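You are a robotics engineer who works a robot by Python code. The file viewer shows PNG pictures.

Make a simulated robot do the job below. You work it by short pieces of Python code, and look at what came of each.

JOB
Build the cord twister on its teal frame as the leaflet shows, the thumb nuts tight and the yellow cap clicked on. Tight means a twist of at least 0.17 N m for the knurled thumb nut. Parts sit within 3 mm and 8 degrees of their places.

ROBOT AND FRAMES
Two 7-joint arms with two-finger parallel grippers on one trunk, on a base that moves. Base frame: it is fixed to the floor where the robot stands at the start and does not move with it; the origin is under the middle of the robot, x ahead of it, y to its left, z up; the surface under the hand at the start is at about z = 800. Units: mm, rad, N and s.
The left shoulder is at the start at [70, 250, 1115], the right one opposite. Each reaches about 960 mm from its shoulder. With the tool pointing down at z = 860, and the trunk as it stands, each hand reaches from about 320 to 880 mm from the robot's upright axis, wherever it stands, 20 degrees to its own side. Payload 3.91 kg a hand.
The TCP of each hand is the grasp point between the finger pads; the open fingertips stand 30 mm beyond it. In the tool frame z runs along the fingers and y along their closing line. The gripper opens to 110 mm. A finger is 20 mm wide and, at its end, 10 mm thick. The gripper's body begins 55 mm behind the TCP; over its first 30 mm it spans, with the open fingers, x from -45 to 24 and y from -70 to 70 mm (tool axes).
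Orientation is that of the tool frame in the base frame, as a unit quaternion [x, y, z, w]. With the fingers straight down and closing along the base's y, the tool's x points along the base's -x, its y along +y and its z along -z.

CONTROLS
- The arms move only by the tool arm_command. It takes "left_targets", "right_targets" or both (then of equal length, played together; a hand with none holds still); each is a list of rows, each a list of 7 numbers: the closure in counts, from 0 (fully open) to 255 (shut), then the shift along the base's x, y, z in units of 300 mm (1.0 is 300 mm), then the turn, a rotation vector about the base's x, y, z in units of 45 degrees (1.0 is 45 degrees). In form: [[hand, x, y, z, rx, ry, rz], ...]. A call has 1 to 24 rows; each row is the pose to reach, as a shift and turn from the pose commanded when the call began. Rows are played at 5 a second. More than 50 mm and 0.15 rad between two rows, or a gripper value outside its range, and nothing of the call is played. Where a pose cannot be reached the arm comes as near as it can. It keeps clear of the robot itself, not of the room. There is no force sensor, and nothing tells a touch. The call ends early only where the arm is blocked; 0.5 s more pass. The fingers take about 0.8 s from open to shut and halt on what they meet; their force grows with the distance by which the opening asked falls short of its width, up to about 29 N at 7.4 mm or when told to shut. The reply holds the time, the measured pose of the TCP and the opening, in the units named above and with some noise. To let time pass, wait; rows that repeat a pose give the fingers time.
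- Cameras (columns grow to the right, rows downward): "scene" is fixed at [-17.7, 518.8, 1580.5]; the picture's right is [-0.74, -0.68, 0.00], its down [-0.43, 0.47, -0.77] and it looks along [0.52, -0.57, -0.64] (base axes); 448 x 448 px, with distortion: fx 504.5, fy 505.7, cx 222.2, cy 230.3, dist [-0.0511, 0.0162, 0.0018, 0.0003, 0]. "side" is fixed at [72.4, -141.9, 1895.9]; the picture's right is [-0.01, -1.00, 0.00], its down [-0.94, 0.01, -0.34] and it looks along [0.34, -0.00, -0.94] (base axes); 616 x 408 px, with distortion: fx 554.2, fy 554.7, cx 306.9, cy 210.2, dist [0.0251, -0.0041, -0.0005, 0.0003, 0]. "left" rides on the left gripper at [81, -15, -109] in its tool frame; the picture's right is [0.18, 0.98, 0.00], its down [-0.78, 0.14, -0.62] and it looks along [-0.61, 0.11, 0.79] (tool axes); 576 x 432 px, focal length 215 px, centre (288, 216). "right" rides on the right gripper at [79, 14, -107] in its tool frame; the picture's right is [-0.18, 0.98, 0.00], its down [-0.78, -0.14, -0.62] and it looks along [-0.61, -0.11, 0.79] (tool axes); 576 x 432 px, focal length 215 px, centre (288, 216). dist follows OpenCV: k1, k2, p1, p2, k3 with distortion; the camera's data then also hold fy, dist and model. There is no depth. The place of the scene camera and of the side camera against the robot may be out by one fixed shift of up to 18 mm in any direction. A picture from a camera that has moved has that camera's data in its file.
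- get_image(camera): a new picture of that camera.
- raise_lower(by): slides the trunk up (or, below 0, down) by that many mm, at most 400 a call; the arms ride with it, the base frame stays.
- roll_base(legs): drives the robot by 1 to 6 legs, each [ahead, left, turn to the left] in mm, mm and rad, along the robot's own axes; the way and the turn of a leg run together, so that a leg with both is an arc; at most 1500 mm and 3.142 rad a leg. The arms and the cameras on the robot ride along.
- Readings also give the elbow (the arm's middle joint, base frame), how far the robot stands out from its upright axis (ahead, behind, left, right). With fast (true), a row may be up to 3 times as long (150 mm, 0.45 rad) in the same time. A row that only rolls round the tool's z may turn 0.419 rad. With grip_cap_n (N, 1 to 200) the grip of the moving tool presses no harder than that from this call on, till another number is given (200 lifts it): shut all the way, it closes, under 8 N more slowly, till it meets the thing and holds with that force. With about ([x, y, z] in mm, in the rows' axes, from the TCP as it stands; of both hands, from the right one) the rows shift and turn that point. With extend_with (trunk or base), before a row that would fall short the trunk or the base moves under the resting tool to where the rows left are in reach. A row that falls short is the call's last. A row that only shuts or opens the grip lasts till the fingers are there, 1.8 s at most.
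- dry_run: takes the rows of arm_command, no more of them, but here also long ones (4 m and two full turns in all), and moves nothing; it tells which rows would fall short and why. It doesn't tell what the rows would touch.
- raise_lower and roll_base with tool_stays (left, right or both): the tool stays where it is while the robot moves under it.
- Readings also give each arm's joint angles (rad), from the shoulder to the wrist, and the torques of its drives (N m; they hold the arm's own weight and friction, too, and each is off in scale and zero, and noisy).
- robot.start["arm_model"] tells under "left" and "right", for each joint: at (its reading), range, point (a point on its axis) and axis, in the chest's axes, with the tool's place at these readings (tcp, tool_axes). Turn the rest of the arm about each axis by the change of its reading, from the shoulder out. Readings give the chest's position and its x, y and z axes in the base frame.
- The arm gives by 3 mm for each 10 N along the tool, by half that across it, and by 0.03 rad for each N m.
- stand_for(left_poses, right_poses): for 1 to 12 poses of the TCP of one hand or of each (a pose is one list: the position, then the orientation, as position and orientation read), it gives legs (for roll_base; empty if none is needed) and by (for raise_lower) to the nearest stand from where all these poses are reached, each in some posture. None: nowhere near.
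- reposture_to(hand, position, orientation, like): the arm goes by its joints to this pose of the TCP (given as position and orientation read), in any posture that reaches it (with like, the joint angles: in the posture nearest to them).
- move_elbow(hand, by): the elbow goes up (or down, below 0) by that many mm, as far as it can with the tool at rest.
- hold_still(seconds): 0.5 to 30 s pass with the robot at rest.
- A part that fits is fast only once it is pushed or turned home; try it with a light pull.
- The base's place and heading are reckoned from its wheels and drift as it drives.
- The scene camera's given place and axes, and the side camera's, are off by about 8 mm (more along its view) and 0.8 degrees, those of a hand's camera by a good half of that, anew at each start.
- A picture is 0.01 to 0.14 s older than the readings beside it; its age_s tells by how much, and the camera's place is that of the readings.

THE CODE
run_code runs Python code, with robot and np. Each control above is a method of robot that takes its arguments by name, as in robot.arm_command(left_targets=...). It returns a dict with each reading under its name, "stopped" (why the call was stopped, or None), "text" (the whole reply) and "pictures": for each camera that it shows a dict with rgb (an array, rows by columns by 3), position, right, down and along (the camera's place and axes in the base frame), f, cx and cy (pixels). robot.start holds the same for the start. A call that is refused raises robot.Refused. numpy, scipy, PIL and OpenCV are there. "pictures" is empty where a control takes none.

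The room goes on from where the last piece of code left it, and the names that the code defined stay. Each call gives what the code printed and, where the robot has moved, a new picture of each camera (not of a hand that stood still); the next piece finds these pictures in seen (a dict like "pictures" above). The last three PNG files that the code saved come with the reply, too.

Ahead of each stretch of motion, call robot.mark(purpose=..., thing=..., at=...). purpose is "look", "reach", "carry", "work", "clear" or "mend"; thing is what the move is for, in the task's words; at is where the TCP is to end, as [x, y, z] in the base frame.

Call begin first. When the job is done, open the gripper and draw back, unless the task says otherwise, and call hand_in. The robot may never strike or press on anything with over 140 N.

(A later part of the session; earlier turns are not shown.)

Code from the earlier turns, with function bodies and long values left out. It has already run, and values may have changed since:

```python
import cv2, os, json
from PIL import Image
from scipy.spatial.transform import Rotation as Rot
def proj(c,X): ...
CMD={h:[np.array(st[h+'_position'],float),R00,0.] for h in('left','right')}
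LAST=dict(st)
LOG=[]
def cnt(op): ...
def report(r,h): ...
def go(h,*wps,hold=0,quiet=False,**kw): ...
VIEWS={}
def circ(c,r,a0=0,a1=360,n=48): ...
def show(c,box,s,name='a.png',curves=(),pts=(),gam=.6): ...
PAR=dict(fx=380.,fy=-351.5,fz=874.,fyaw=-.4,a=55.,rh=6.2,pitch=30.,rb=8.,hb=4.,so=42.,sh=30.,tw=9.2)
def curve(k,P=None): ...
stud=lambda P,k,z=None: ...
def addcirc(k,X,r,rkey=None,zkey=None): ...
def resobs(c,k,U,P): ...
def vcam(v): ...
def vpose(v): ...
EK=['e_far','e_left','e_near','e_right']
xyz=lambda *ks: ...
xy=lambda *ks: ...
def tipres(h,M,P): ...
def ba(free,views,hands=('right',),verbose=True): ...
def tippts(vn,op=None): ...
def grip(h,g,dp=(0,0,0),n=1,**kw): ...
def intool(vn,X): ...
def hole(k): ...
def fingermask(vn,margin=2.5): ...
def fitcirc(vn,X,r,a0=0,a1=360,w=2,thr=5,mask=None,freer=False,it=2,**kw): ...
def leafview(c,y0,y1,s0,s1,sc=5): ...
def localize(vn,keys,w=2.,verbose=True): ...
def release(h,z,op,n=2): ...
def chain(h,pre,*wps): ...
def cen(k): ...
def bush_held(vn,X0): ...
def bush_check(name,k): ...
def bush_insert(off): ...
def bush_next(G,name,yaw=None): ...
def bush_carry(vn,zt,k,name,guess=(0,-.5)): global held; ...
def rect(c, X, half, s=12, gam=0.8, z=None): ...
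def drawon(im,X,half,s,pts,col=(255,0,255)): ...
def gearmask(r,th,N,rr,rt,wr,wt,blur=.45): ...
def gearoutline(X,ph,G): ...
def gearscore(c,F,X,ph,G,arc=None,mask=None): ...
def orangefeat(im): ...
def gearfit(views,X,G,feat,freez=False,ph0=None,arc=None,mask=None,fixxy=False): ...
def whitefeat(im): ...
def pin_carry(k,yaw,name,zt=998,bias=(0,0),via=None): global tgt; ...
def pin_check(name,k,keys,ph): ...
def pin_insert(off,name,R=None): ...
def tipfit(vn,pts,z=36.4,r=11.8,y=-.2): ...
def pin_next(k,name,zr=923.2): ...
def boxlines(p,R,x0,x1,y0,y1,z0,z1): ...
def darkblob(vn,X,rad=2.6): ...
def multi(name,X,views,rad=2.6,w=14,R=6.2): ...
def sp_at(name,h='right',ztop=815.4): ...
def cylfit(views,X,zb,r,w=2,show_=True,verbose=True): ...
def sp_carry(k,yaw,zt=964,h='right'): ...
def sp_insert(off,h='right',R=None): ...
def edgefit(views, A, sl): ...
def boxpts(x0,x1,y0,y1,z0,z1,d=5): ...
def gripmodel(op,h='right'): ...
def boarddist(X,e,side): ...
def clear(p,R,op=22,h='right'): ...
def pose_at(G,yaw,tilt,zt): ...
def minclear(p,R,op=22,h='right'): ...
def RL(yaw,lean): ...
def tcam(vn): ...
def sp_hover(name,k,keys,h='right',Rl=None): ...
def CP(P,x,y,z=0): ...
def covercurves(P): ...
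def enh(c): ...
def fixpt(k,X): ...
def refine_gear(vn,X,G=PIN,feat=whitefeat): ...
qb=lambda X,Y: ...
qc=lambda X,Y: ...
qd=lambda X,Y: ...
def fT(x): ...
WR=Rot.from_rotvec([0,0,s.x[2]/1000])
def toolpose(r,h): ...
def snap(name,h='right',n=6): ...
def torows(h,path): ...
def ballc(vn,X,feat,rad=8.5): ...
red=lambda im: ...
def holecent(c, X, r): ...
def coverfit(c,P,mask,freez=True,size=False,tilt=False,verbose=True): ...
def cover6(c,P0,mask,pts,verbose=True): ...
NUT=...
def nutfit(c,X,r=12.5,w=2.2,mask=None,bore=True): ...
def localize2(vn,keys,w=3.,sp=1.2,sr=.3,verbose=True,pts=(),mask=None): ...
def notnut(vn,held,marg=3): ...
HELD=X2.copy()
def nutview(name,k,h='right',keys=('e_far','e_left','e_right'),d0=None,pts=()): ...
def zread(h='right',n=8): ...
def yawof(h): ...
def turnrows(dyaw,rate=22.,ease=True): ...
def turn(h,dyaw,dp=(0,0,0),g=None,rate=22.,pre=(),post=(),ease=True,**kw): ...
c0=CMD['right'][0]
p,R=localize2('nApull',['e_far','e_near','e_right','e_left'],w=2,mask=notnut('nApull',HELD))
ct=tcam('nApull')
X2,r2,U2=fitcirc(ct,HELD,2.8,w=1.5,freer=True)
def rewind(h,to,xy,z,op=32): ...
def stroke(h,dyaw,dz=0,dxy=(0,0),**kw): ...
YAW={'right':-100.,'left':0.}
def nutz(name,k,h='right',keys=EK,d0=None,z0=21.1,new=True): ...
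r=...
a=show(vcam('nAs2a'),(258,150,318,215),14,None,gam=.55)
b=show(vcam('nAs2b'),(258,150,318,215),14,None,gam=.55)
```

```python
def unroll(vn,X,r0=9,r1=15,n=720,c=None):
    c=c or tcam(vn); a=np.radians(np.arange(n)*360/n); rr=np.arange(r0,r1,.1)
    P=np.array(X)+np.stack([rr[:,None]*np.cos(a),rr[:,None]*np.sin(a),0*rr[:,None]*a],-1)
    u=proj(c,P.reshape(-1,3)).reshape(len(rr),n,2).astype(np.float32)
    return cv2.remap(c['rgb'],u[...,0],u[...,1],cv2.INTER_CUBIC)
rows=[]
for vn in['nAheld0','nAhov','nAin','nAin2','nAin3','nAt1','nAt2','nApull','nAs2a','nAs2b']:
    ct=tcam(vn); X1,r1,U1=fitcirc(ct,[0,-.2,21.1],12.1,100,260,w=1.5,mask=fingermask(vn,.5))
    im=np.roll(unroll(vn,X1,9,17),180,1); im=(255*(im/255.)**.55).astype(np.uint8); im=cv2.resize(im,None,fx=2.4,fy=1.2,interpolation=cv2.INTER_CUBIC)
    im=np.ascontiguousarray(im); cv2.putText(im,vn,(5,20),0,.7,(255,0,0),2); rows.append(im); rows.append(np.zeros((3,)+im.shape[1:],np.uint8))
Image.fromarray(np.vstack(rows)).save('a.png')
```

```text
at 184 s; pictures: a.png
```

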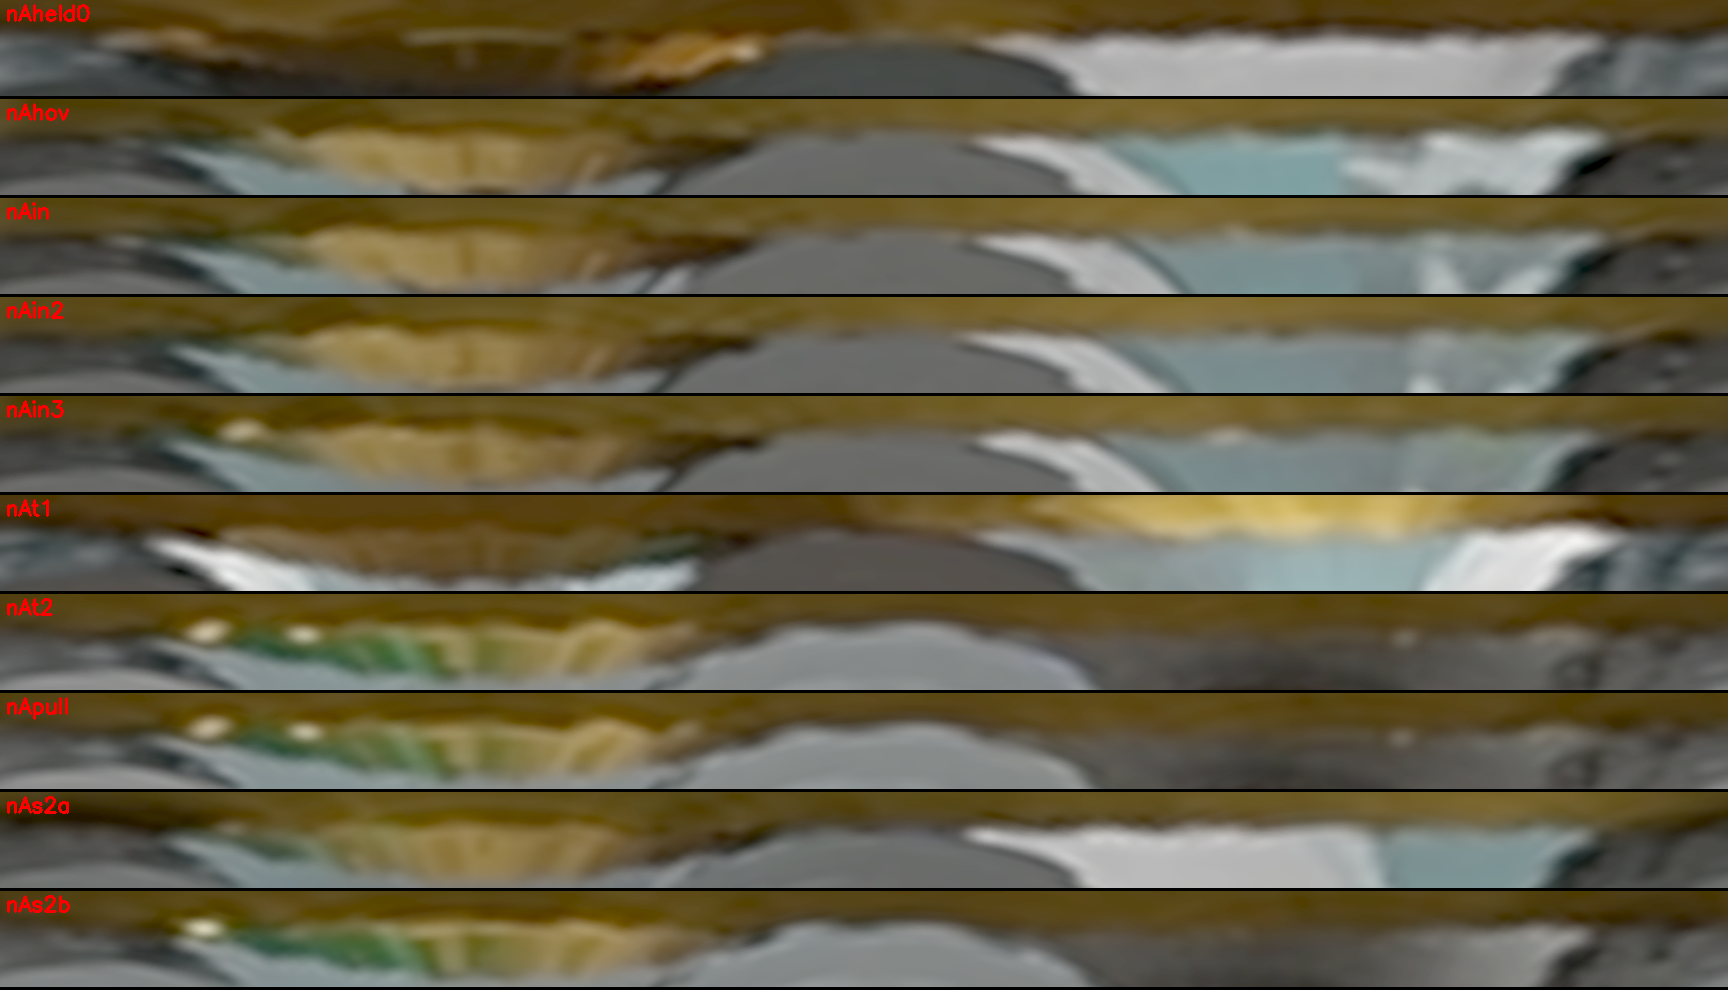

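```python
def still(h,n=2):
    o=[]
    for i in range(n):
        r=robot.hold_still(seconds=.5); LAST.update(r); LOG.append({k_:v for k_,v in r.items() if k_!='pictures'})
        p,R=toolpose(r,h); o.append((r[h+'_joint torques'][6],r[h+'_joint angles'][6],round(float(np.degrees((R*CMD[h][1].inv()).as_rotvec()[2])),2),round(float(p[2]),1)))
    print('   torque,q7,yaw err,z',o); return o
r=stroke('right',-4,rate=1.4,ease=False)
o=still('right',1)
for vn in['nAin3','nAt1','nAt2','nApull','nAs2a','nAs2b']:
    p,R=vpose(vn); print(vn,np.degrees((R*VIEWS[vn]['cmd'][1].inv()).as_rotvec()))
```

```text
r t 184.4 pos [ 420.81 -395.64  933.2 ] err [-0.19  0.36  0.9 ] rot err [ 0.05  0.32 -0.47] open 23.8 stop None
   yaw -108.0 q7 2.82 torques [15.3, 10.16, 5.6, 1.75, -0.44, 0.1, 0.24] elbow [185.3, -675.8, 1201.5]
   torque,q7,yaw err,z [(0.25, 2.82, -0.47, 933.2)]
nAin3 [-0.19 -0.3  -0.07]
nAt1 [-0.28  0.07  0.11]
nAt2 [ 0.28 -0.04  0.05]
nApull [ 0.31  0.13 -0.14]
nAs2a [ 0.12 -0.12 -0.13]
nAs2b [-0.01  0.16 -0.41]
at 185 s; pictures: scene, right, side
```

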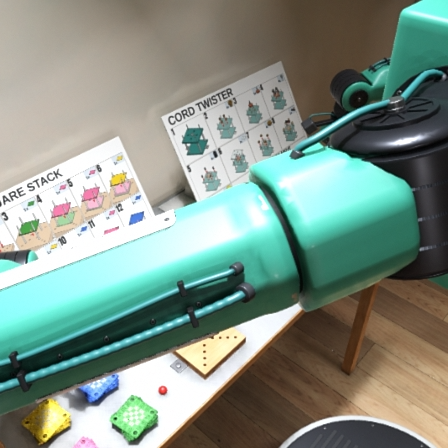

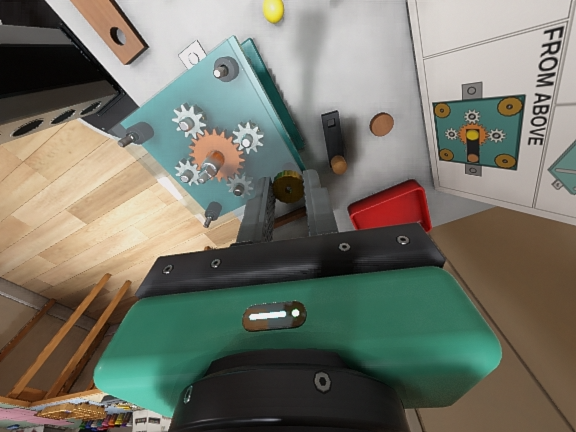

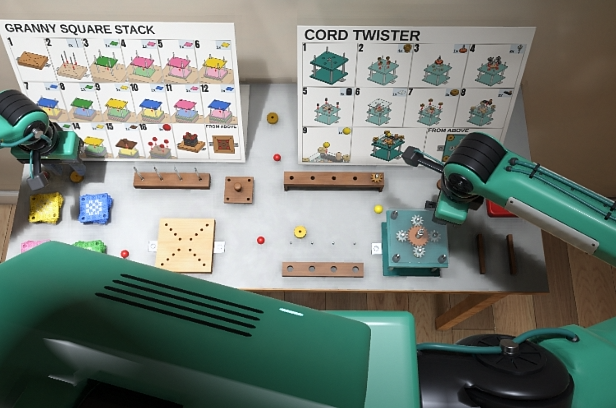

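```python
nutz('nAs2c','fr',d0=[.3,1.3,-.3,0,0,0])
r=rewind('right',212,(420.1,-395.7),933.2)
nutz('nAs3a','fr',keys=('e_far','e_left','e_right'),d0=[1.,1.2,0,0,0,0])
r=stroke('right',-160,dz=-1.,dxy=(.6,0))
if r['right_joint torques'][6]<.45:
    r=stroke('right',-160,dz=-.5,dxy=(.3,-.3))
nutz('nAs3b','fr',d0=[.3,1.3,-.3,0,0,0])
Image.fromarray(np.hstack([show(vcam(n_),(263,150,313,215),9,None,gam=.55) for n_ in('nAs2a','nAs3a','nAs2c','nAs3b')])).save('a.png')
```

```text
nAs2c pose [ 421.66 -393.93  933.48] d [1.   1.84 0.35] [0.07 0.01 0.04] vs cmd [0.66 2.07 1.18] sd [0.19 0.22 0.33] [('e_far', 26, 0.11), ('e_left', 47, 0.23), ('e_near', 43, 0.06), ('e_right', 13, 0.09)]
   bore [ 0.5  -0.38 21.1 ] outer [ 0.47 -0.02 21.1 ] top above plate / side miss [(34.83, 0.12), (34.76, -0.24)] TCP above plate 57.09
r t 189.3 pos [ 420.51 -395.34  933.6 ] err [0.41 0.36 0.4 ] rot err [-0.   -0.   -0.08] open 24.4 stop None
   yaw -148.0 q7 -2.662 torques [16.9, 4.68, 5.24, 3.17, -0.11, 0.02, 0.34] elbow [224.6, -680.7, 1264.3]
nAs3a pose [ 421.55 -394.2   933.73] d [0.44 2.08 0.35] [ 0.06 -0.04  0.03] vs cmd [1.45 1.5  0.53] sd [0.2  0.25 0.32] [('e_far', 46, 0.12), ('e_left', 47, 0.1), ('e_right', 12, 0.02)]
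   bore [ 0.4  -0.15 21.1 ] outer [ 0.54 -0.27 21.1 ] top above plate / side miss [(35.03, -0.12), (34.83, 0.03)] TCP above plate 57.34
r t 191.6 pos [ 419.41 -394.84  932.8 ] err [-1.29  0.86  0.6 ] rot err [-0.05  0.1  -0.39] open 24.3 stop None
   yaw 52.0 q7 0.093 torques [15.7, 8.77, 4.06, 1.19, -0.2, -0.51, 0.37] elbow [209.8, -678.5, 1236.0]
r t 193.7 pos [ 420.91 -395.14  932.3 ] err [-0.09  0.86  0.6 ] rot err [ 0.05  0.32 -0.47] open 24.3 stop None
   yaw -108.0 q7 2.826 torques [14.96, 8.59, 5.59, 2.04, -0.52, 0.03, 0.29] elbow [191.8, -676.0, 1202.9]
nAs3b pose [ 421.53 -394.01  933.02] d [0.92 1.54 0.67] [ 0.07 -0.01  0.2 ] vs cmd [0.53 1.99 1.32] sd [0.18 0.21 0.33] [('e_far', 30, 0.1), ('e_left', 48, 0.25), ('e_near', 44, 0.11), ('e_right', 13, 0.0)]
   bore [ 0.44 -0.46 21.1 ] outer [ 0.67 -0.25 21.1 ] top above plate / side miss [(34.68, 0.23), (34.25, 0.06)] TCP above plate 56.63
at 194 s; pictures: scene, side, a.png
```

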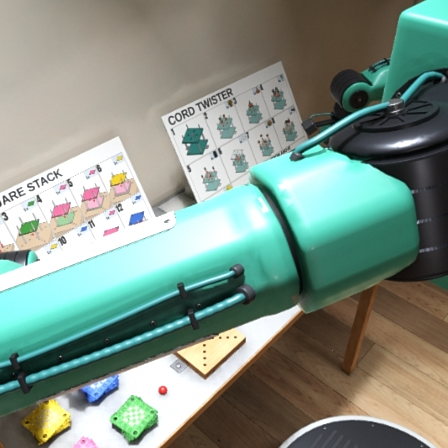

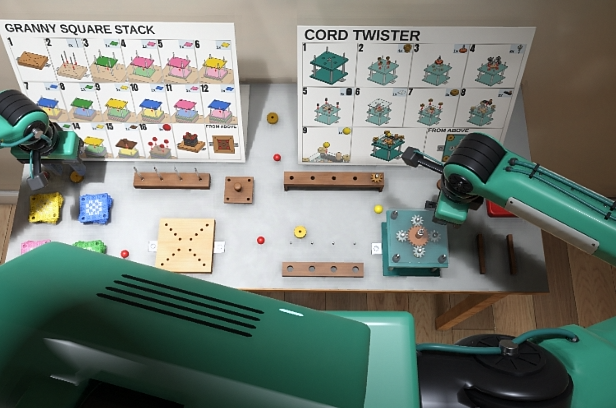

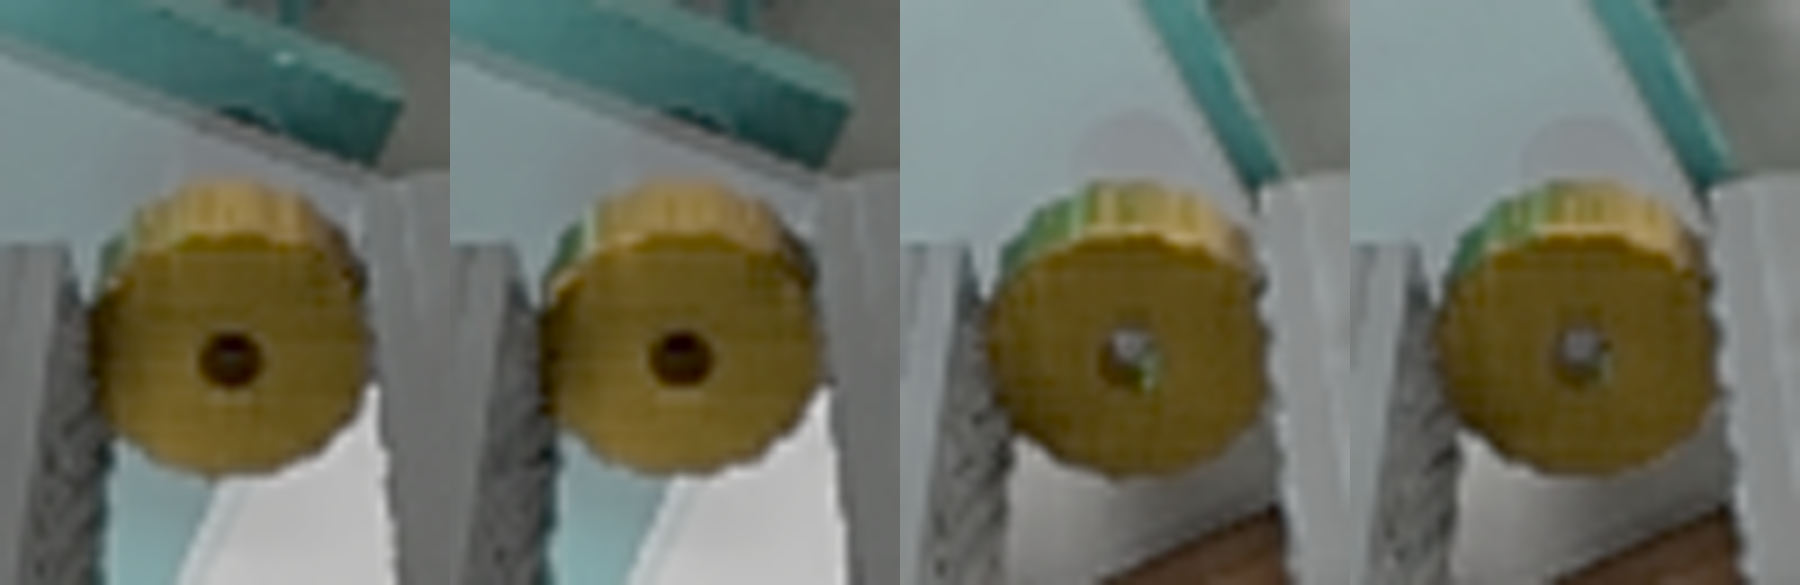

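```python
r=rewind('right',212,(420.1,-395.7),932.4)
nutz('nAs4a','fr',keys=('e_far','e_left','e_right'),d0=[1.,1.2,0,0,0,0])
r=stroke('right',-160,dz=-1.,dxy=(.6,0))
if r['right_joint torques'][6]<.45:
    r=stroke('right',-160,dz=-.5,dxy=(.3,-.3))
nutz('nAs4b','fr',d0=[.6,1.3,.3,0,0,0])
Image.fromarray(np.hstack([show(vcam(n_),(263,150,313,215),9,None,gam=.55) for n_ in('nAs3a','nAs4a','nAs3b','nAs4b')])).save('a.png')
```

```text
r t 198.3 pos [ 420.41 -395.04  932.1 ] err [ 0.31  0.66 -0.3 ] rot err [-0.14  0.08 -0.19] open 23.9 stop None
   yaw -148.0 q7 -2.656 torques [17.03, 3.76, 5.27, 3.12, -0.43, 0.04, 0.26] elbow [225.5, -679.1, 1265.2]
nAs4a pose [ 421.38 -394.22  932.88] d [0.92 1.38 0.58] [ 0.04 -0.04  0.06] vs cmd [1.28 1.48 0.48] sd [0.2  0.25 0.32] [('e_far', 46, 0.12), ('e_left', 47, 0.14), ('e_right', 12, 0.1)]
   bore [ 0.55 -0.13 21.1 ] outer [ 0.64 -0.25 21.1 ] top above plate / side miss [(34.26, -0.13), (34.16, 0.01)] TCP above plate 56.49
r t 200.5 pos [ 421.51 -393.34  931.7 ] err [0.81 2.36 0.3 ] rot err [ 0.05  0.15 -0.54] open 23.8 stop None
   yaw 52.0 q7 0.094 torques [16.64, 8.98, 5.36, 1.87, -0.43, -0.4, 0.24] elbow [208.1, -678.5, 1238.3]
r t 202.7 pos [ 420.21 -394.64  931.9 ] err [-0.79  1.36  1.  ] rot err [ 0.16 -0.03 -0.53] open 23.8 stop None
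   yaw -108.0 q7 2.824 torques [15.04, 9.04, 5.92, 1.63, -0.53, 0.15, 0.19] elbow [190.4, -675.0, 1202.4]
nAs4b pose [ 421.41 -394.16  932.31] d [-0.15  1.16  0.35] [0.04 0.01 0.09] vs cmd [0.41 1.84 1.41] sd [0.18 0.21 0.33] [('e_far', 35, 0.11), ('e_left', 46, 0.24), ('e_near', 44, 0.12), ('e_right', 13, 0.01)]
   bore [ 0.59 -0.34 21.1 ] outer [ 0.66 -0.12 21.1 ] top above plate / side miss [(33.84, 0.12), (33.65, -0.09)] TCP above plate 55.92
at 203 s; pictures: scene, side, a.png
```

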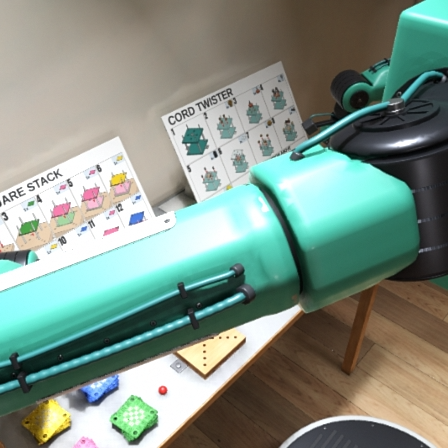

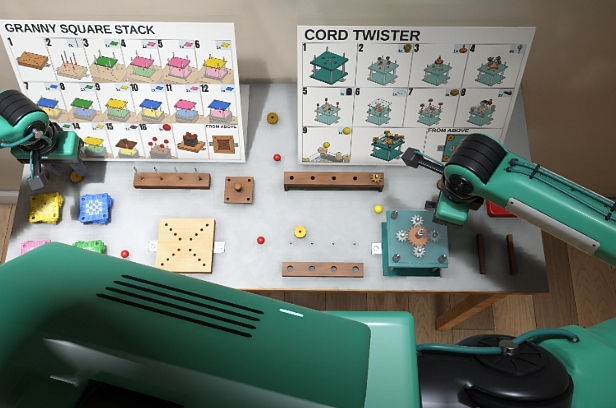

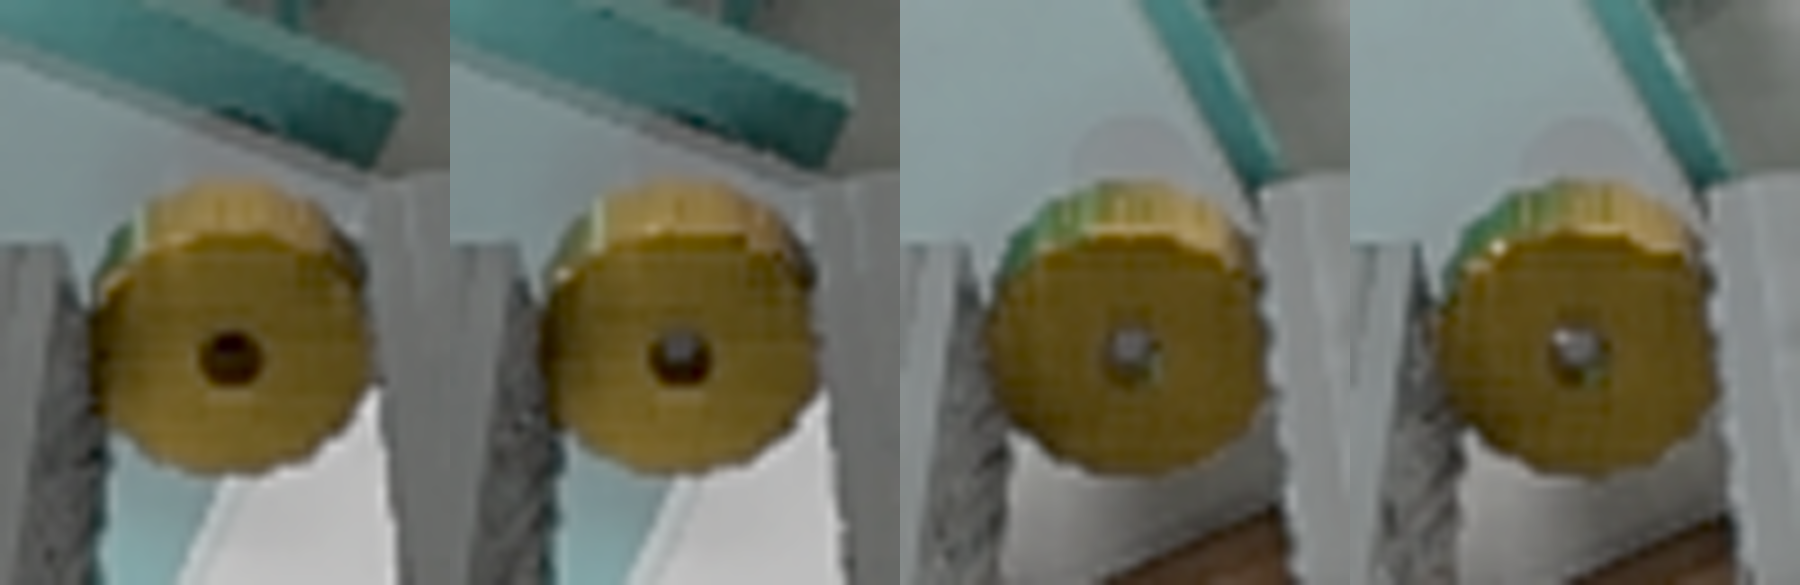

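```python
r=rewind('right',212,(420.1,-395.7),931.6)
nutz('nAs5a','fr',keys=('e_far','e_left','e_right'),d0=[1.,1.2,0,0,0,0])
r=stroke('right',-160,dz=-1.,dxy=(.6,0))
if r['right_joint torques'][6]<.45:
    r=stroke('right',-160,dz=-.5,dxy=(.3,-.3))
nutz('nAs5b','fr',d0=[.3,1.3,.3,0,0,0])
Image.fromarray(np.hstack([show(vcam(n_),(263,150,313,215),9,None,gam=.55) for n_ in('nAs4a','nAs5a','nAs4b','nAs5b')])).save('a.png')
```

```text
r t 207.3 pos [ 420.91 -395.44  932.6 ] err [0.81 0.26 1.  ] rot err [-0.25  0.05 -0.19] open 23.8 stop None
   yaw -148.0 q7 -2.653 torques [15.15, 4.67, 4.28, 2.62, 0.3, -0.17, 0.2] elbow [226.9, -679.9, 1263.5]
nAs5a pose [ 421.8  -393.79  932.53] d [ 1.22  2.12 -0.2 ] [ 0.04 -0.04  0.  ] vs cmd [1.7  1.91 0.93] sd [0.2  0.26 0.33] [('e_far', 45, 0.12), ('e_left', 48, 0.13), ('e_right', 11, 0.0)]
   bore [-0.05 -0.1  21.1 ] outer [ 0.46 -0.3  21.1 ] top above plate / side miss [(33.97, -0.08), (33.19, 0.21)] TCP above plate 56.14
r t 209.5 pos [ 421.11 -395.44  932.2 ] err [0.41 0.26 1.6 ] rot err [-0.05  0.1  -0.39] open 23.7 stop None
   yaw 52.0 q7 0.089 torques [14.39, 7.78, 4.29, 0.78, -0.3, -0.58, 0.36] elbow [209.0, -680.0, 1234.6]
r t 211.6 pos [ 421.51 -395.54  931.9 ] err [0.51 0.46 1.8 ] rot err [-0.18  0.44 -0.21] open 24.0 stop None
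   yaw -108.0 q7 2.822 torques [15.82, 9.68, 5.98, 3.17, -0.58, 0.16, 0.25] elbow [188.1, -677.1, 1201.0]
nAs5b pose [ 421.48 -394.32  931.16] d [ 0.17  1.13 -0.52] [ 0.03 -0.04  0.13] vs cmd [0.48 1.68 1.06] sd [0.18 0.21 0.32] [('e_far', 33, 0.12), ('e_left', 48, 0.19), ('e_near', 44, 0.12), ('e_right', 14, 0.0)]
   bore [ 0.44 -1.41 21.1 ] outer [ 0.69 -0.42 21.1 ] top above plate / side miss [(33.76, 1.04), (33.03, 0.12)] TCP above plate 54.78
at 212 s; pictures: scene, side, a.png
```

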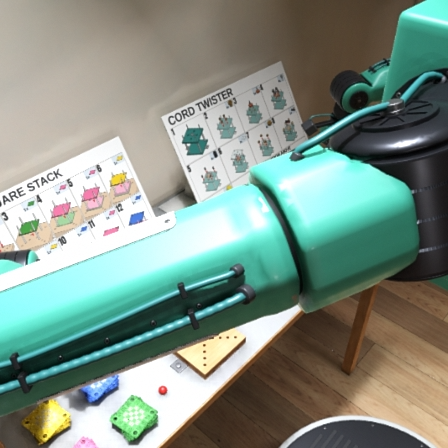

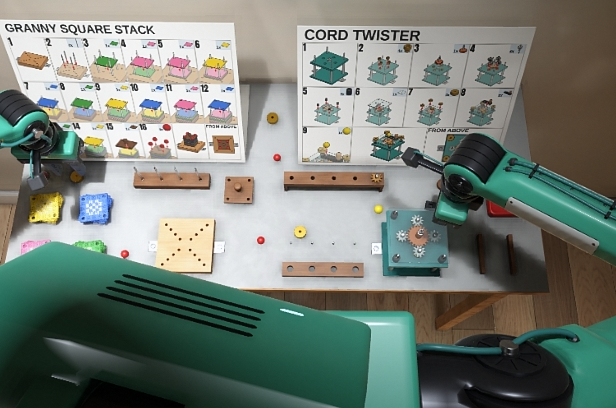

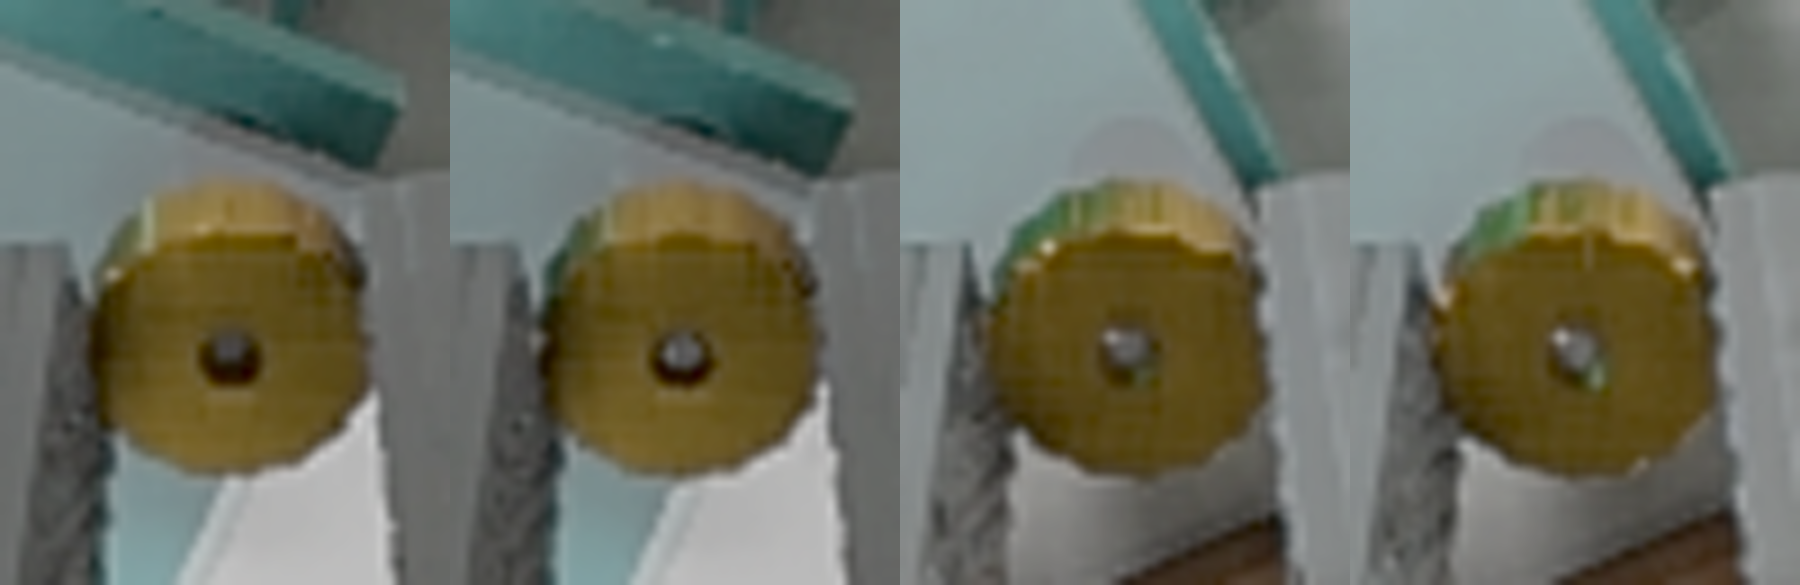

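```python
r=turn('right',-3,rate=1.5,ease=False,pre=[(255,(0,0,0))]*2,grip_cap_n=200); YAW['right']-=3
o=still('right',1)
nutz('nAs5c','fr',d0=[.3,1.3,.3,0,0,0])
Image.fromarray(np.hstack([show(vcam(n_),(266,158,311,208),16,None,gam=.55) for n_ in('nAs5b','nAs5c')])).save('a.png')
for vn in['nAs2c','nAs3b','nAs4b','nAs5b','nAs5c']:
    p,R=vpose(vn); print(vn,np.degrees((R*VIEWS[vn]['cmd'][1].inv()).as_rotvec()))
```

```text
r t 212.6 pos [ 421.31 -395.54  931.9 ] err [0.31 0.46 1.8 ] rot err [0.09 0.06 0.08] open 23.8 stop None
   yaw -111.0 q7 2.871 torques [15.9, 9.75, 5.52, 3.11, -0.42, 0.11, 0.39] elbow [190.4, -674.6, 1203.6]
   torque,q7,yaw err,z [(0.46, 2.871, -0.01, 931.9)]
nAs5c pose [ 421.39 -394.45  931.15] d [ 0.14  2.05 -0.63] [ 0.03 -0.05  0.04] vs cmd [0.39 1.55 1.05] sd [0.17 0.21 0.33] [('e_far', 41, 0.12), ('e_left', 50, 0.23), ('e_near', 42, 0.12), ('e_right', 11, 0.13)]
   bore [ 0.5  -0.51 21.1 ] outer [ 0.58 -0.37 21.1 ] top above plate / side miss [(33.35, 0.13), (33.17, 0.0)] TCP above plate 54.77
nAs2c [ 0.05  0.35 -0.39]
nAs3b [ 0.06  0.27 -0.24]
nAs4b [ 0.2   0.02 -0.44]
nAs5b [-0.14  0.33 -0.03]
nAs5c [0.1  0.03 0.04]
at 213 s; pictures: scene, side, a.png
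```

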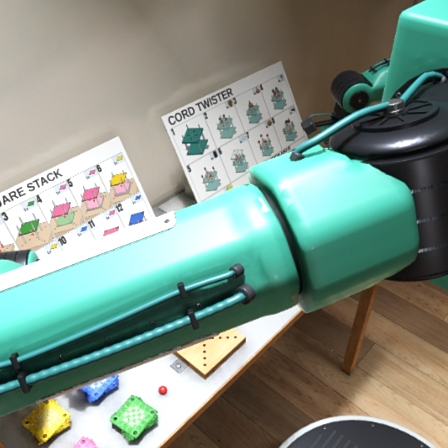

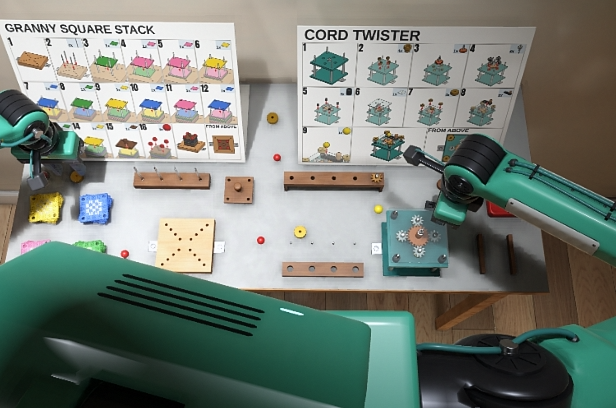

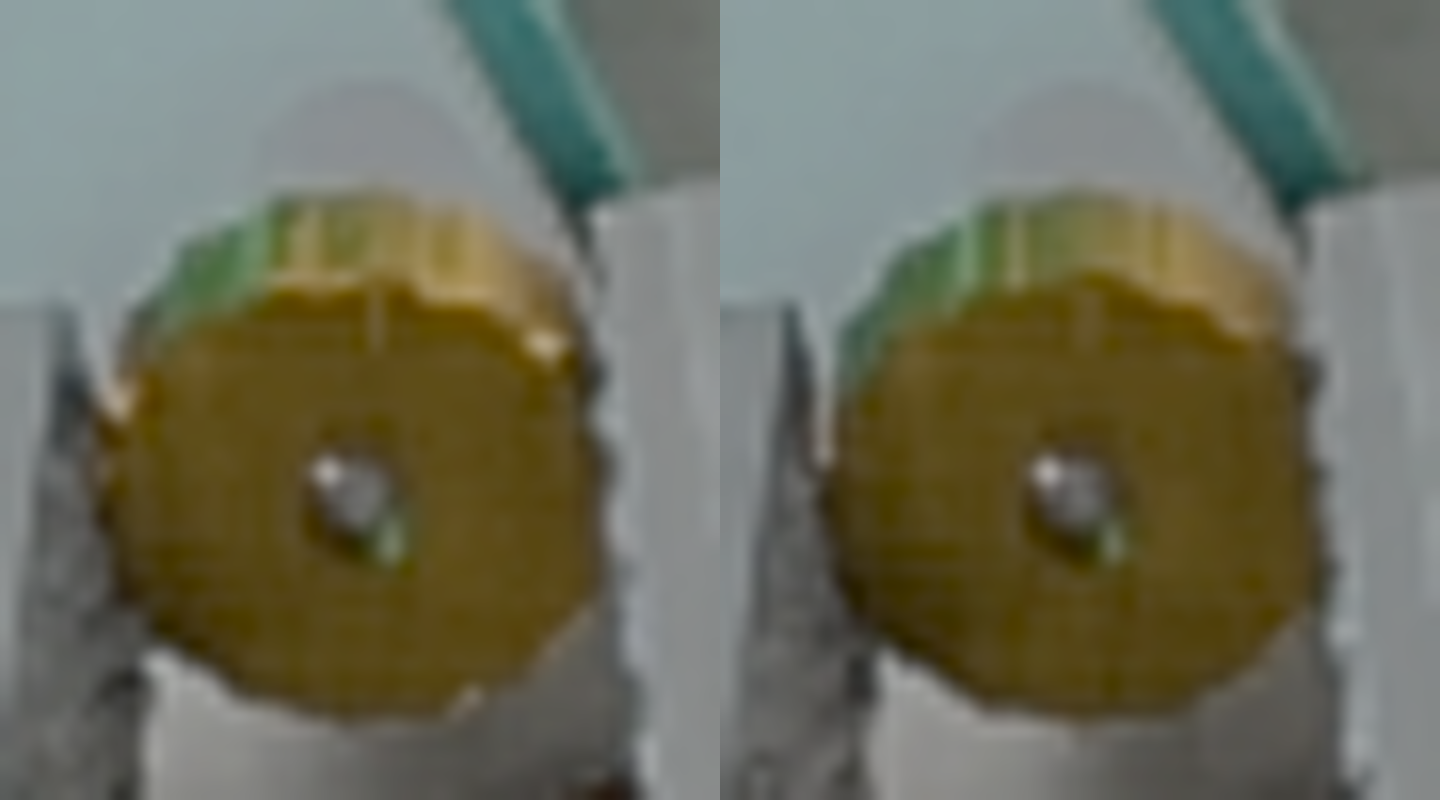

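```python
r=stroke('right',-6,rate=2,ease=False)
o=still('right',1)
nutz('nAs5d','fr',d0=[.3,1.3,.3,0,0,0])
Image.fromarray(np.hstack([show(vcam(n_),(266,158,311,208),13,None,gam=.55) for n_ in('nAs5b','nAs5c','nAs5d')])).save('a.png')
for vn in['nAs5b','nAs5c','nAs5d']:
    p,R=vpose(vn); print(vn,np.degrees((R*VIEWS[vn]['cmd'][1].inv()).as_rotvec()))
```

```text
r t 214.2 pos [ 421.41 -395.14  932.  ] err [0.41 0.86 1.9 ] rot err [-0.02  0.26  0.36] open 23.3 stop None
   yaw -117.0 q7 2.971 torques [15.52, 9.61, 5.3, 1.2, -0.62, 0.27, 0.54] elbow [188.0, -678.5, 1197.9]
   torque,q7,yaw err,z [(0.32, 2.972, -0.05, 932.0)]
nAs5d pose [ 421.58 -394.17  931.21] d [0.55 1.71 0.11] [ 0.03 -0.02  0.05] vs cmd [0.58 1.83 1.11] sd [0.18 0.22 0.47] [('e_far', 47, 0.01), ('e_left', 50, 0.13), ('e_near', 30, 0.02)]
   bore [ 1.36 -0.55 21.1 ] outer [ 0.34 -0.23 21.1 ] top above plate / side miss [(31.54, 0.37), (33.11, -0.15)] TCP above plate 54.83
nAs5b [-0.14  0.33 -0.03]
nAs5c [0.1  0.03 0.04]
nAs5d [-0.04  0.25  0.06]
at 215 s; pictures: scene, right, side, a.png
```

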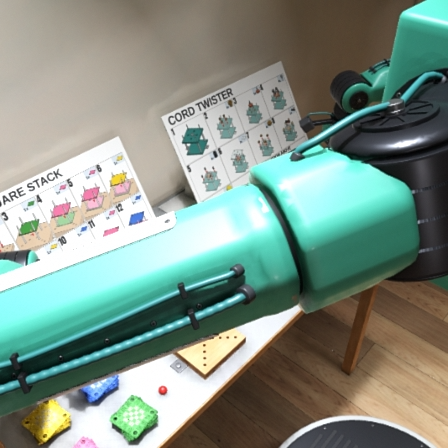

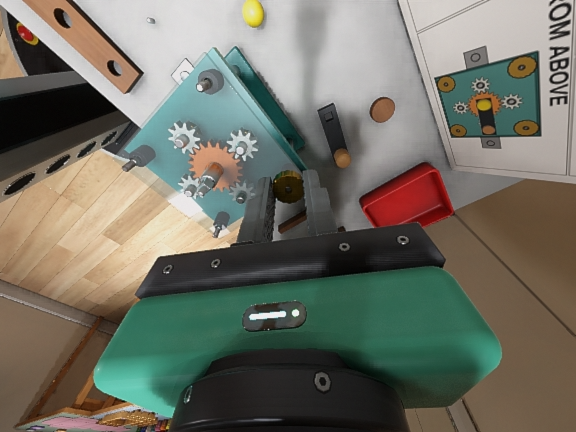

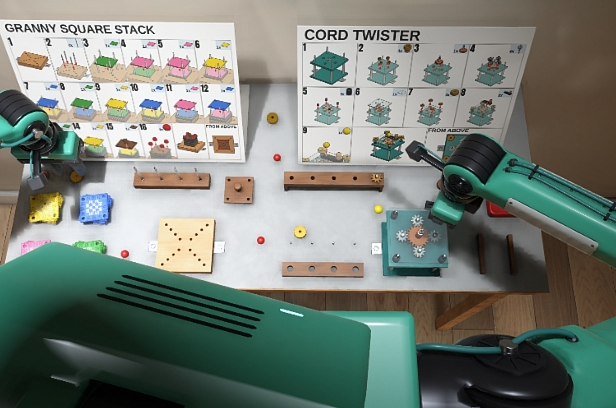

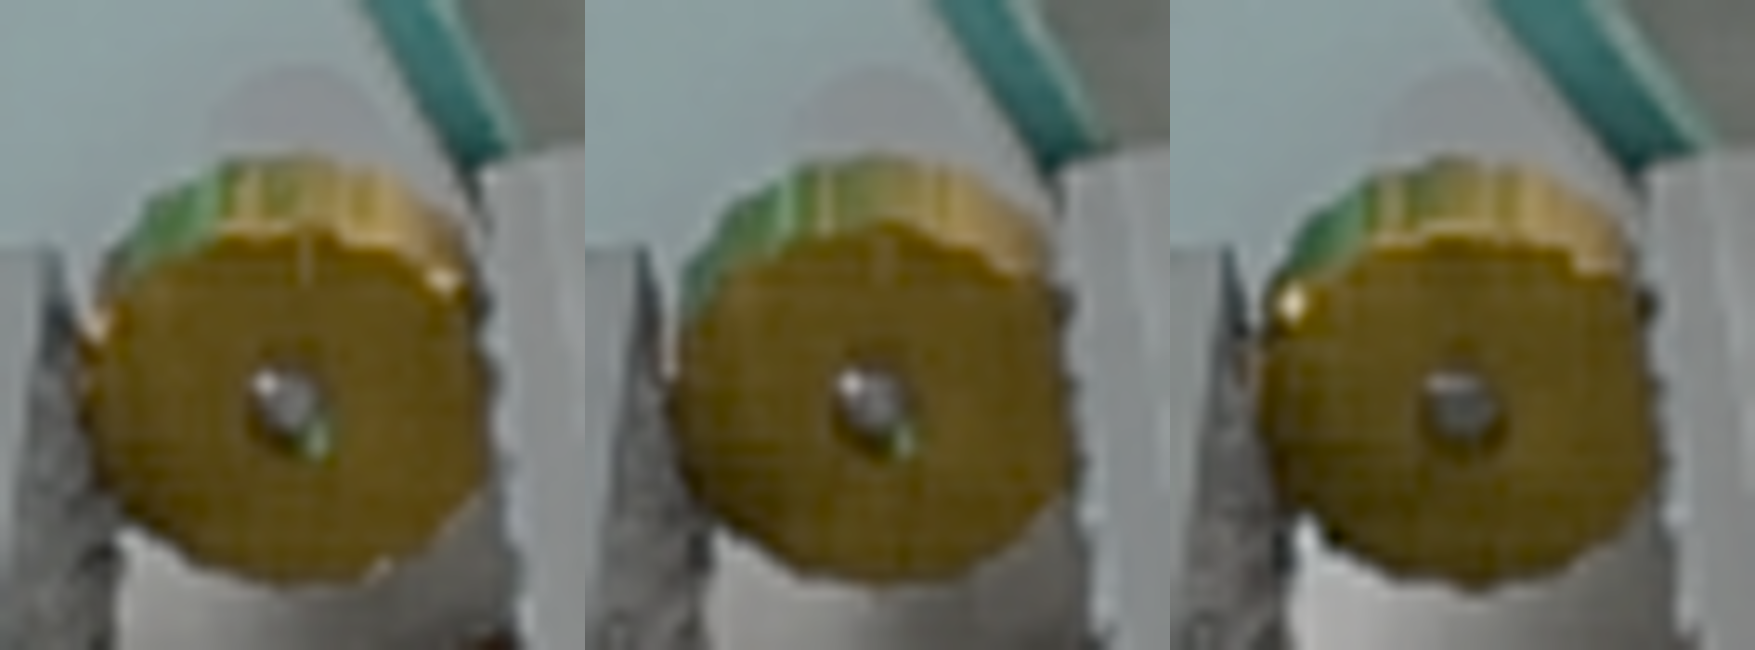

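```python
def planY(h,wps,acc=14.,K=2.2):
    """vertical tool; wps: p,yaw,g,v,r -> list of (p,yaw,g)"""
    Q=[np.r_[CMD[h][0],YAW[h]*K,CMD[h][2]]];V=[];B=[]
    for w in wps:
        q=Q[-1]; Q.append(np.r_[np.array(w.get('p',q[:3]),float),w['yaw']*K if 'yaw' in w else q[3],w.get('g',q[4])]);V.append(w.get('v',42.));B.append(w.get('r',20.))
    Q=np.array(Q); nrm=lambda d:max(np.linalg.norm(d[:3]),abs(d[3]))
    L=[max(nrm(Q[i+1]-Q[i]),1e-6) for i in range(len(Q)-1)]
    pts=[Q[0]];vs=[V[0]];cur=Q[0]
    for i in range(len(L)):
        b=0 if i==len(L)-1 else min(B[i],L[i]*(.9 if i==0 else .5),L[i+1]*(.9 if i==len(L)-2 else .5))
        a=Q[i+1]+(Q[i]-Q[i+1])*b/L[i]
        for t in np.linspace(0,1,60)[1:]: pts.append(cur+(a-cur)*t);vs.append(V[i])
        cur=a
        if b>0:
            c=Q[i+1]+(Q[i+2]-Q[i+1])*b/L[i+1]
            for t in np.linspace(0,1,30)[1:]: pts.append((1-t)**2*a+2*t*(1-t)*Q[i+1]+t*t*c);vs.append(V[i]+(V[i+1]-V[i])*t)
            cur=c
    pts=np.array(pts);ds=np.array([max(nrm(d),1e-9) for d in np.diff(pts,axis=0)]);v=np.array(vs,float)
    v[0]=min(v[0],6);v[-1]=min(v[-1],4)
    for i in range(1,len(v)): v[i]=min(v[i],np.sqrt(v[i-1]**2+2*acc*ds[i-1]))
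    for i in range(len(v)-2,-1,-1): v[i]=min(v[i],np.sqrt(v[i+1]**2+2*acc*ds[i]))
    T=np.r_[0,np.cumsum(ds/((v[1:]+v[:-1])/2))];n=max(1,int(np.ceil(T[-1])))
    out=[]
    for t in np.linspace(0,T[-1],n+1)[1:]:
        q=np.array([np.interp(t,T,pts[:,j]) for j in range(5)]); out.append((q[:3],q[3]/K,q[4]))
    return out
def rowsY(h,path):
    Wi=WR.inv(); return [[float(np.clip(g_,0,255))]+(Wi.apply(p-CMD[h][0])/300).tolist()+[0.,0.,float((y-YAW[h])/45)] for p,y,g_ in path]
def playY(paths,**kw):
    n=max(len(p) for p in paths.values()); paths={h:p+[p[-1]]*(n-len(p)) for h,p in paths.items()}
    k=int(np.ceil(n/24)); m=int(np.ceil(n/k))
    for i in range(0,n,m):
        r=robot.arm_command(**{h+'_targets':rowsY(h,p[i:i+m]) for h,p in paths.items()},**kw)
        for h,p in paths.items():
            q=p[i:i+m][-1]; CMD[h]=[q[0].copy(),Rot.from_euler('z',q[1]-YAW[h],degrees=True)*CMD[h][1],q[2]]; YAW[h]=float(q[1])
        LAST.update(r); LOG.append({k_:v for k_,v in r.items() if k_!='pictures'})
        for h in paths: report(r,h); print('   yaw',round(YAW[h],1),'q',r[h+'_joint angles'],'T7',r[h+'_joint torques'][6],'elbow',r[h+'_elbow'])
        if r['stopped']: print(r['text']); raise RuntimeError('stopped: '+str(r['stopped']))
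    return r
def goY(h,*wps,**kw): return playY({h:planY(h,wps)},**kw)
def dryY(h,*wps):
    p=planY(h,wps); n=len(p)
    if n>24: p=[p[int(round(i))] for i in np.linspace(0,n-1,24)]
    r=robot.dry_run(**{h+'_targets':rowsY(h,p)}); print(n,'rows;',r['text']); return 'every row is in reach' in r['text']
def letgo(h,z,op=36):
    p=CMD[h][0]; q=np.array([p[0],p[1],z]); return playY({h:[(q,YAW[h],cnt(op))]*2})
print(YAW,yawof('right'))
wB=[dict(p=[421,-396,968],yaw=-110,v=30,r=16),dict(p=[414,-200,955],yaw=-25,r=50),dict(p=[411.7,-131.6,905],yaw=0,r=25),dict(p=[411.7,-131.6,865],v=25)]
if dryY('right',*wB):
    robot.mark(purpose='clear',thing='thumb nut',at=[421,-394,965])
    letgo('right',930.8)
    snap('nArel')
    robot.mark(purpose='reach',thing='thumb nut',at=[411.6,-130.2,834])
    r=goY('right',*wB)
    v=snap('nBpre'); c=vcam('nBpre')
    X1,X2,r2,U1,U2=nutfit(c,NUT['B'],r=12.1); print(X1,X2,r2,vpose('nBpre')[0]); print('tool',intool('nBpre',X1),intool('nBpre',X2))
    u=proj(c,X1)[0]; show(c,(u[0]-50,u[1]-45,u[0]+50,u[1]+35),10,'a.png',[circ(X1,12.1),circ(X2,r2,n=16)],[U1,U2])
```

```text
{'right': -117, 'left': 0.0} -117.00000000000006
11 rows; every row is in reach
r t 215.4 pos [ 422.11 -395.54  930.8 ] err [ 1.11  0.46 -0.  ] rot err [ 0.22 -0.14  0.05] open 36.3 stop None
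   yaw -117.0 q [0.637, 1.134, -1.138, 2.098, 1.033, -1.377, 2.972] T7 0.28 elbow [188.9, -675.1, 1199.2]
Traceback (most recent call last):
  File "code113", line 54, in <module>
    r=goY('right',*wB)
  File "code113", line 40, in goY
    def goY(h,*wps,**kw): return playY({h:planY(h,wps)},**kw)
                                 ~~~~~^^^^^^^^^^^^^^^^^^^^^^^
  File "code113", line 33, in playY
    r=robot.arm_command(**{h+'_targets':rowsY(h,p[i:i+m]) for h,p in paths.items()},**kw)
Refused: row 3 steps farther than a row can; nothing moved
at 215 s; pictures: scene, right, side
```

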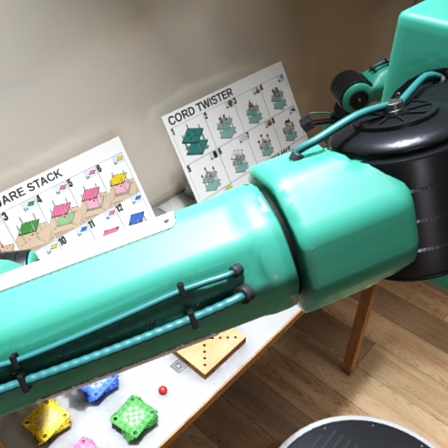

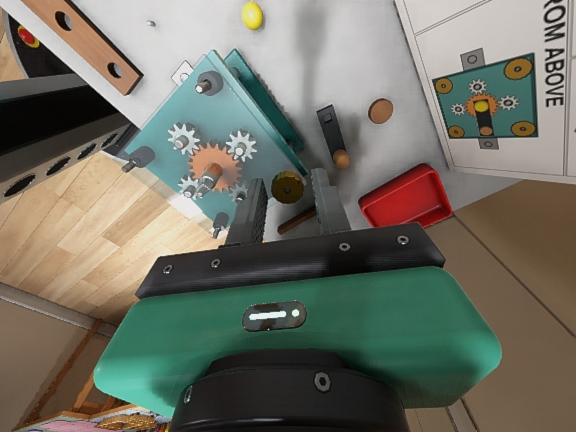

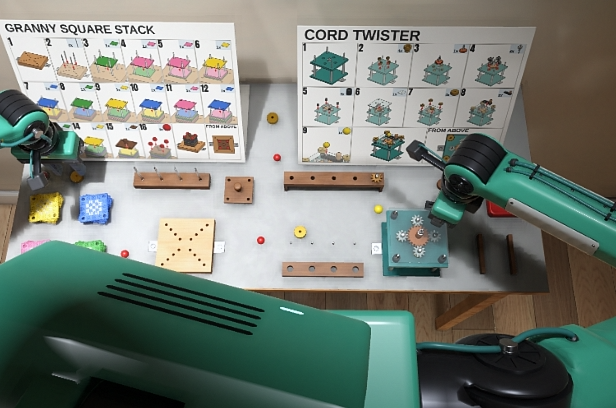

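```python
planY.__defaults__=(14.,5.0)
wB=[dict(p=[421,-396,968],yaw=-110,v=30,r=16),dict(p=[414,-200,955],yaw=-35,r=50),dict(p=[411.7,-131.6,905],yaw=-6,r=25),dict(p=[411.7,-131.6,865],yaw=0,v=25)]
if dryY('right',*wB):
    r=goY('right',*wB)
    v=snap('nBpre'); c=vcam('nBpre')
    X1,X2,r2,U1,U2=nutfit(c,NUT['B'],r=12.1); print(X1,X2,r2,vpose('nBpre')[0]); print('tool',intool('nBpre',X1),intool('nBpre',X2))
    u=proj(c,X1)[0]; show(c,(u[0]-50,u[1]-45,u[0]+50,u[1]+35),10,'a.png',[circ(X1,12.1),circ(X2,r2,n=16)],[U1,U2])
```

```text
17 rows; every row is in reach
r t 219.8 pos [ 410.63 -131.04  866.5 ] err [-1.07  0.56  1.5 ] rot err [-0.11  0.23 -0.21] open 36.3 stop None
   yaw 0.0 q [0.876, 0.494, -1.585, 1.892, 0.88, -1.452, 1.45] T7 0.37 elbow [348.6, -495.1, 1111.9]
[ 412.32 -131.52  812.8 ] [ 412.32 -131.33  812.8 ] 2.9072069603702024 [ 411.48 -131.12  867.  ]
tool [-1.12 -0.34 54.2 ] [-1.12 -0.15 54.2 ]
at 220 s; pictures: scene, right, side, a.png
```

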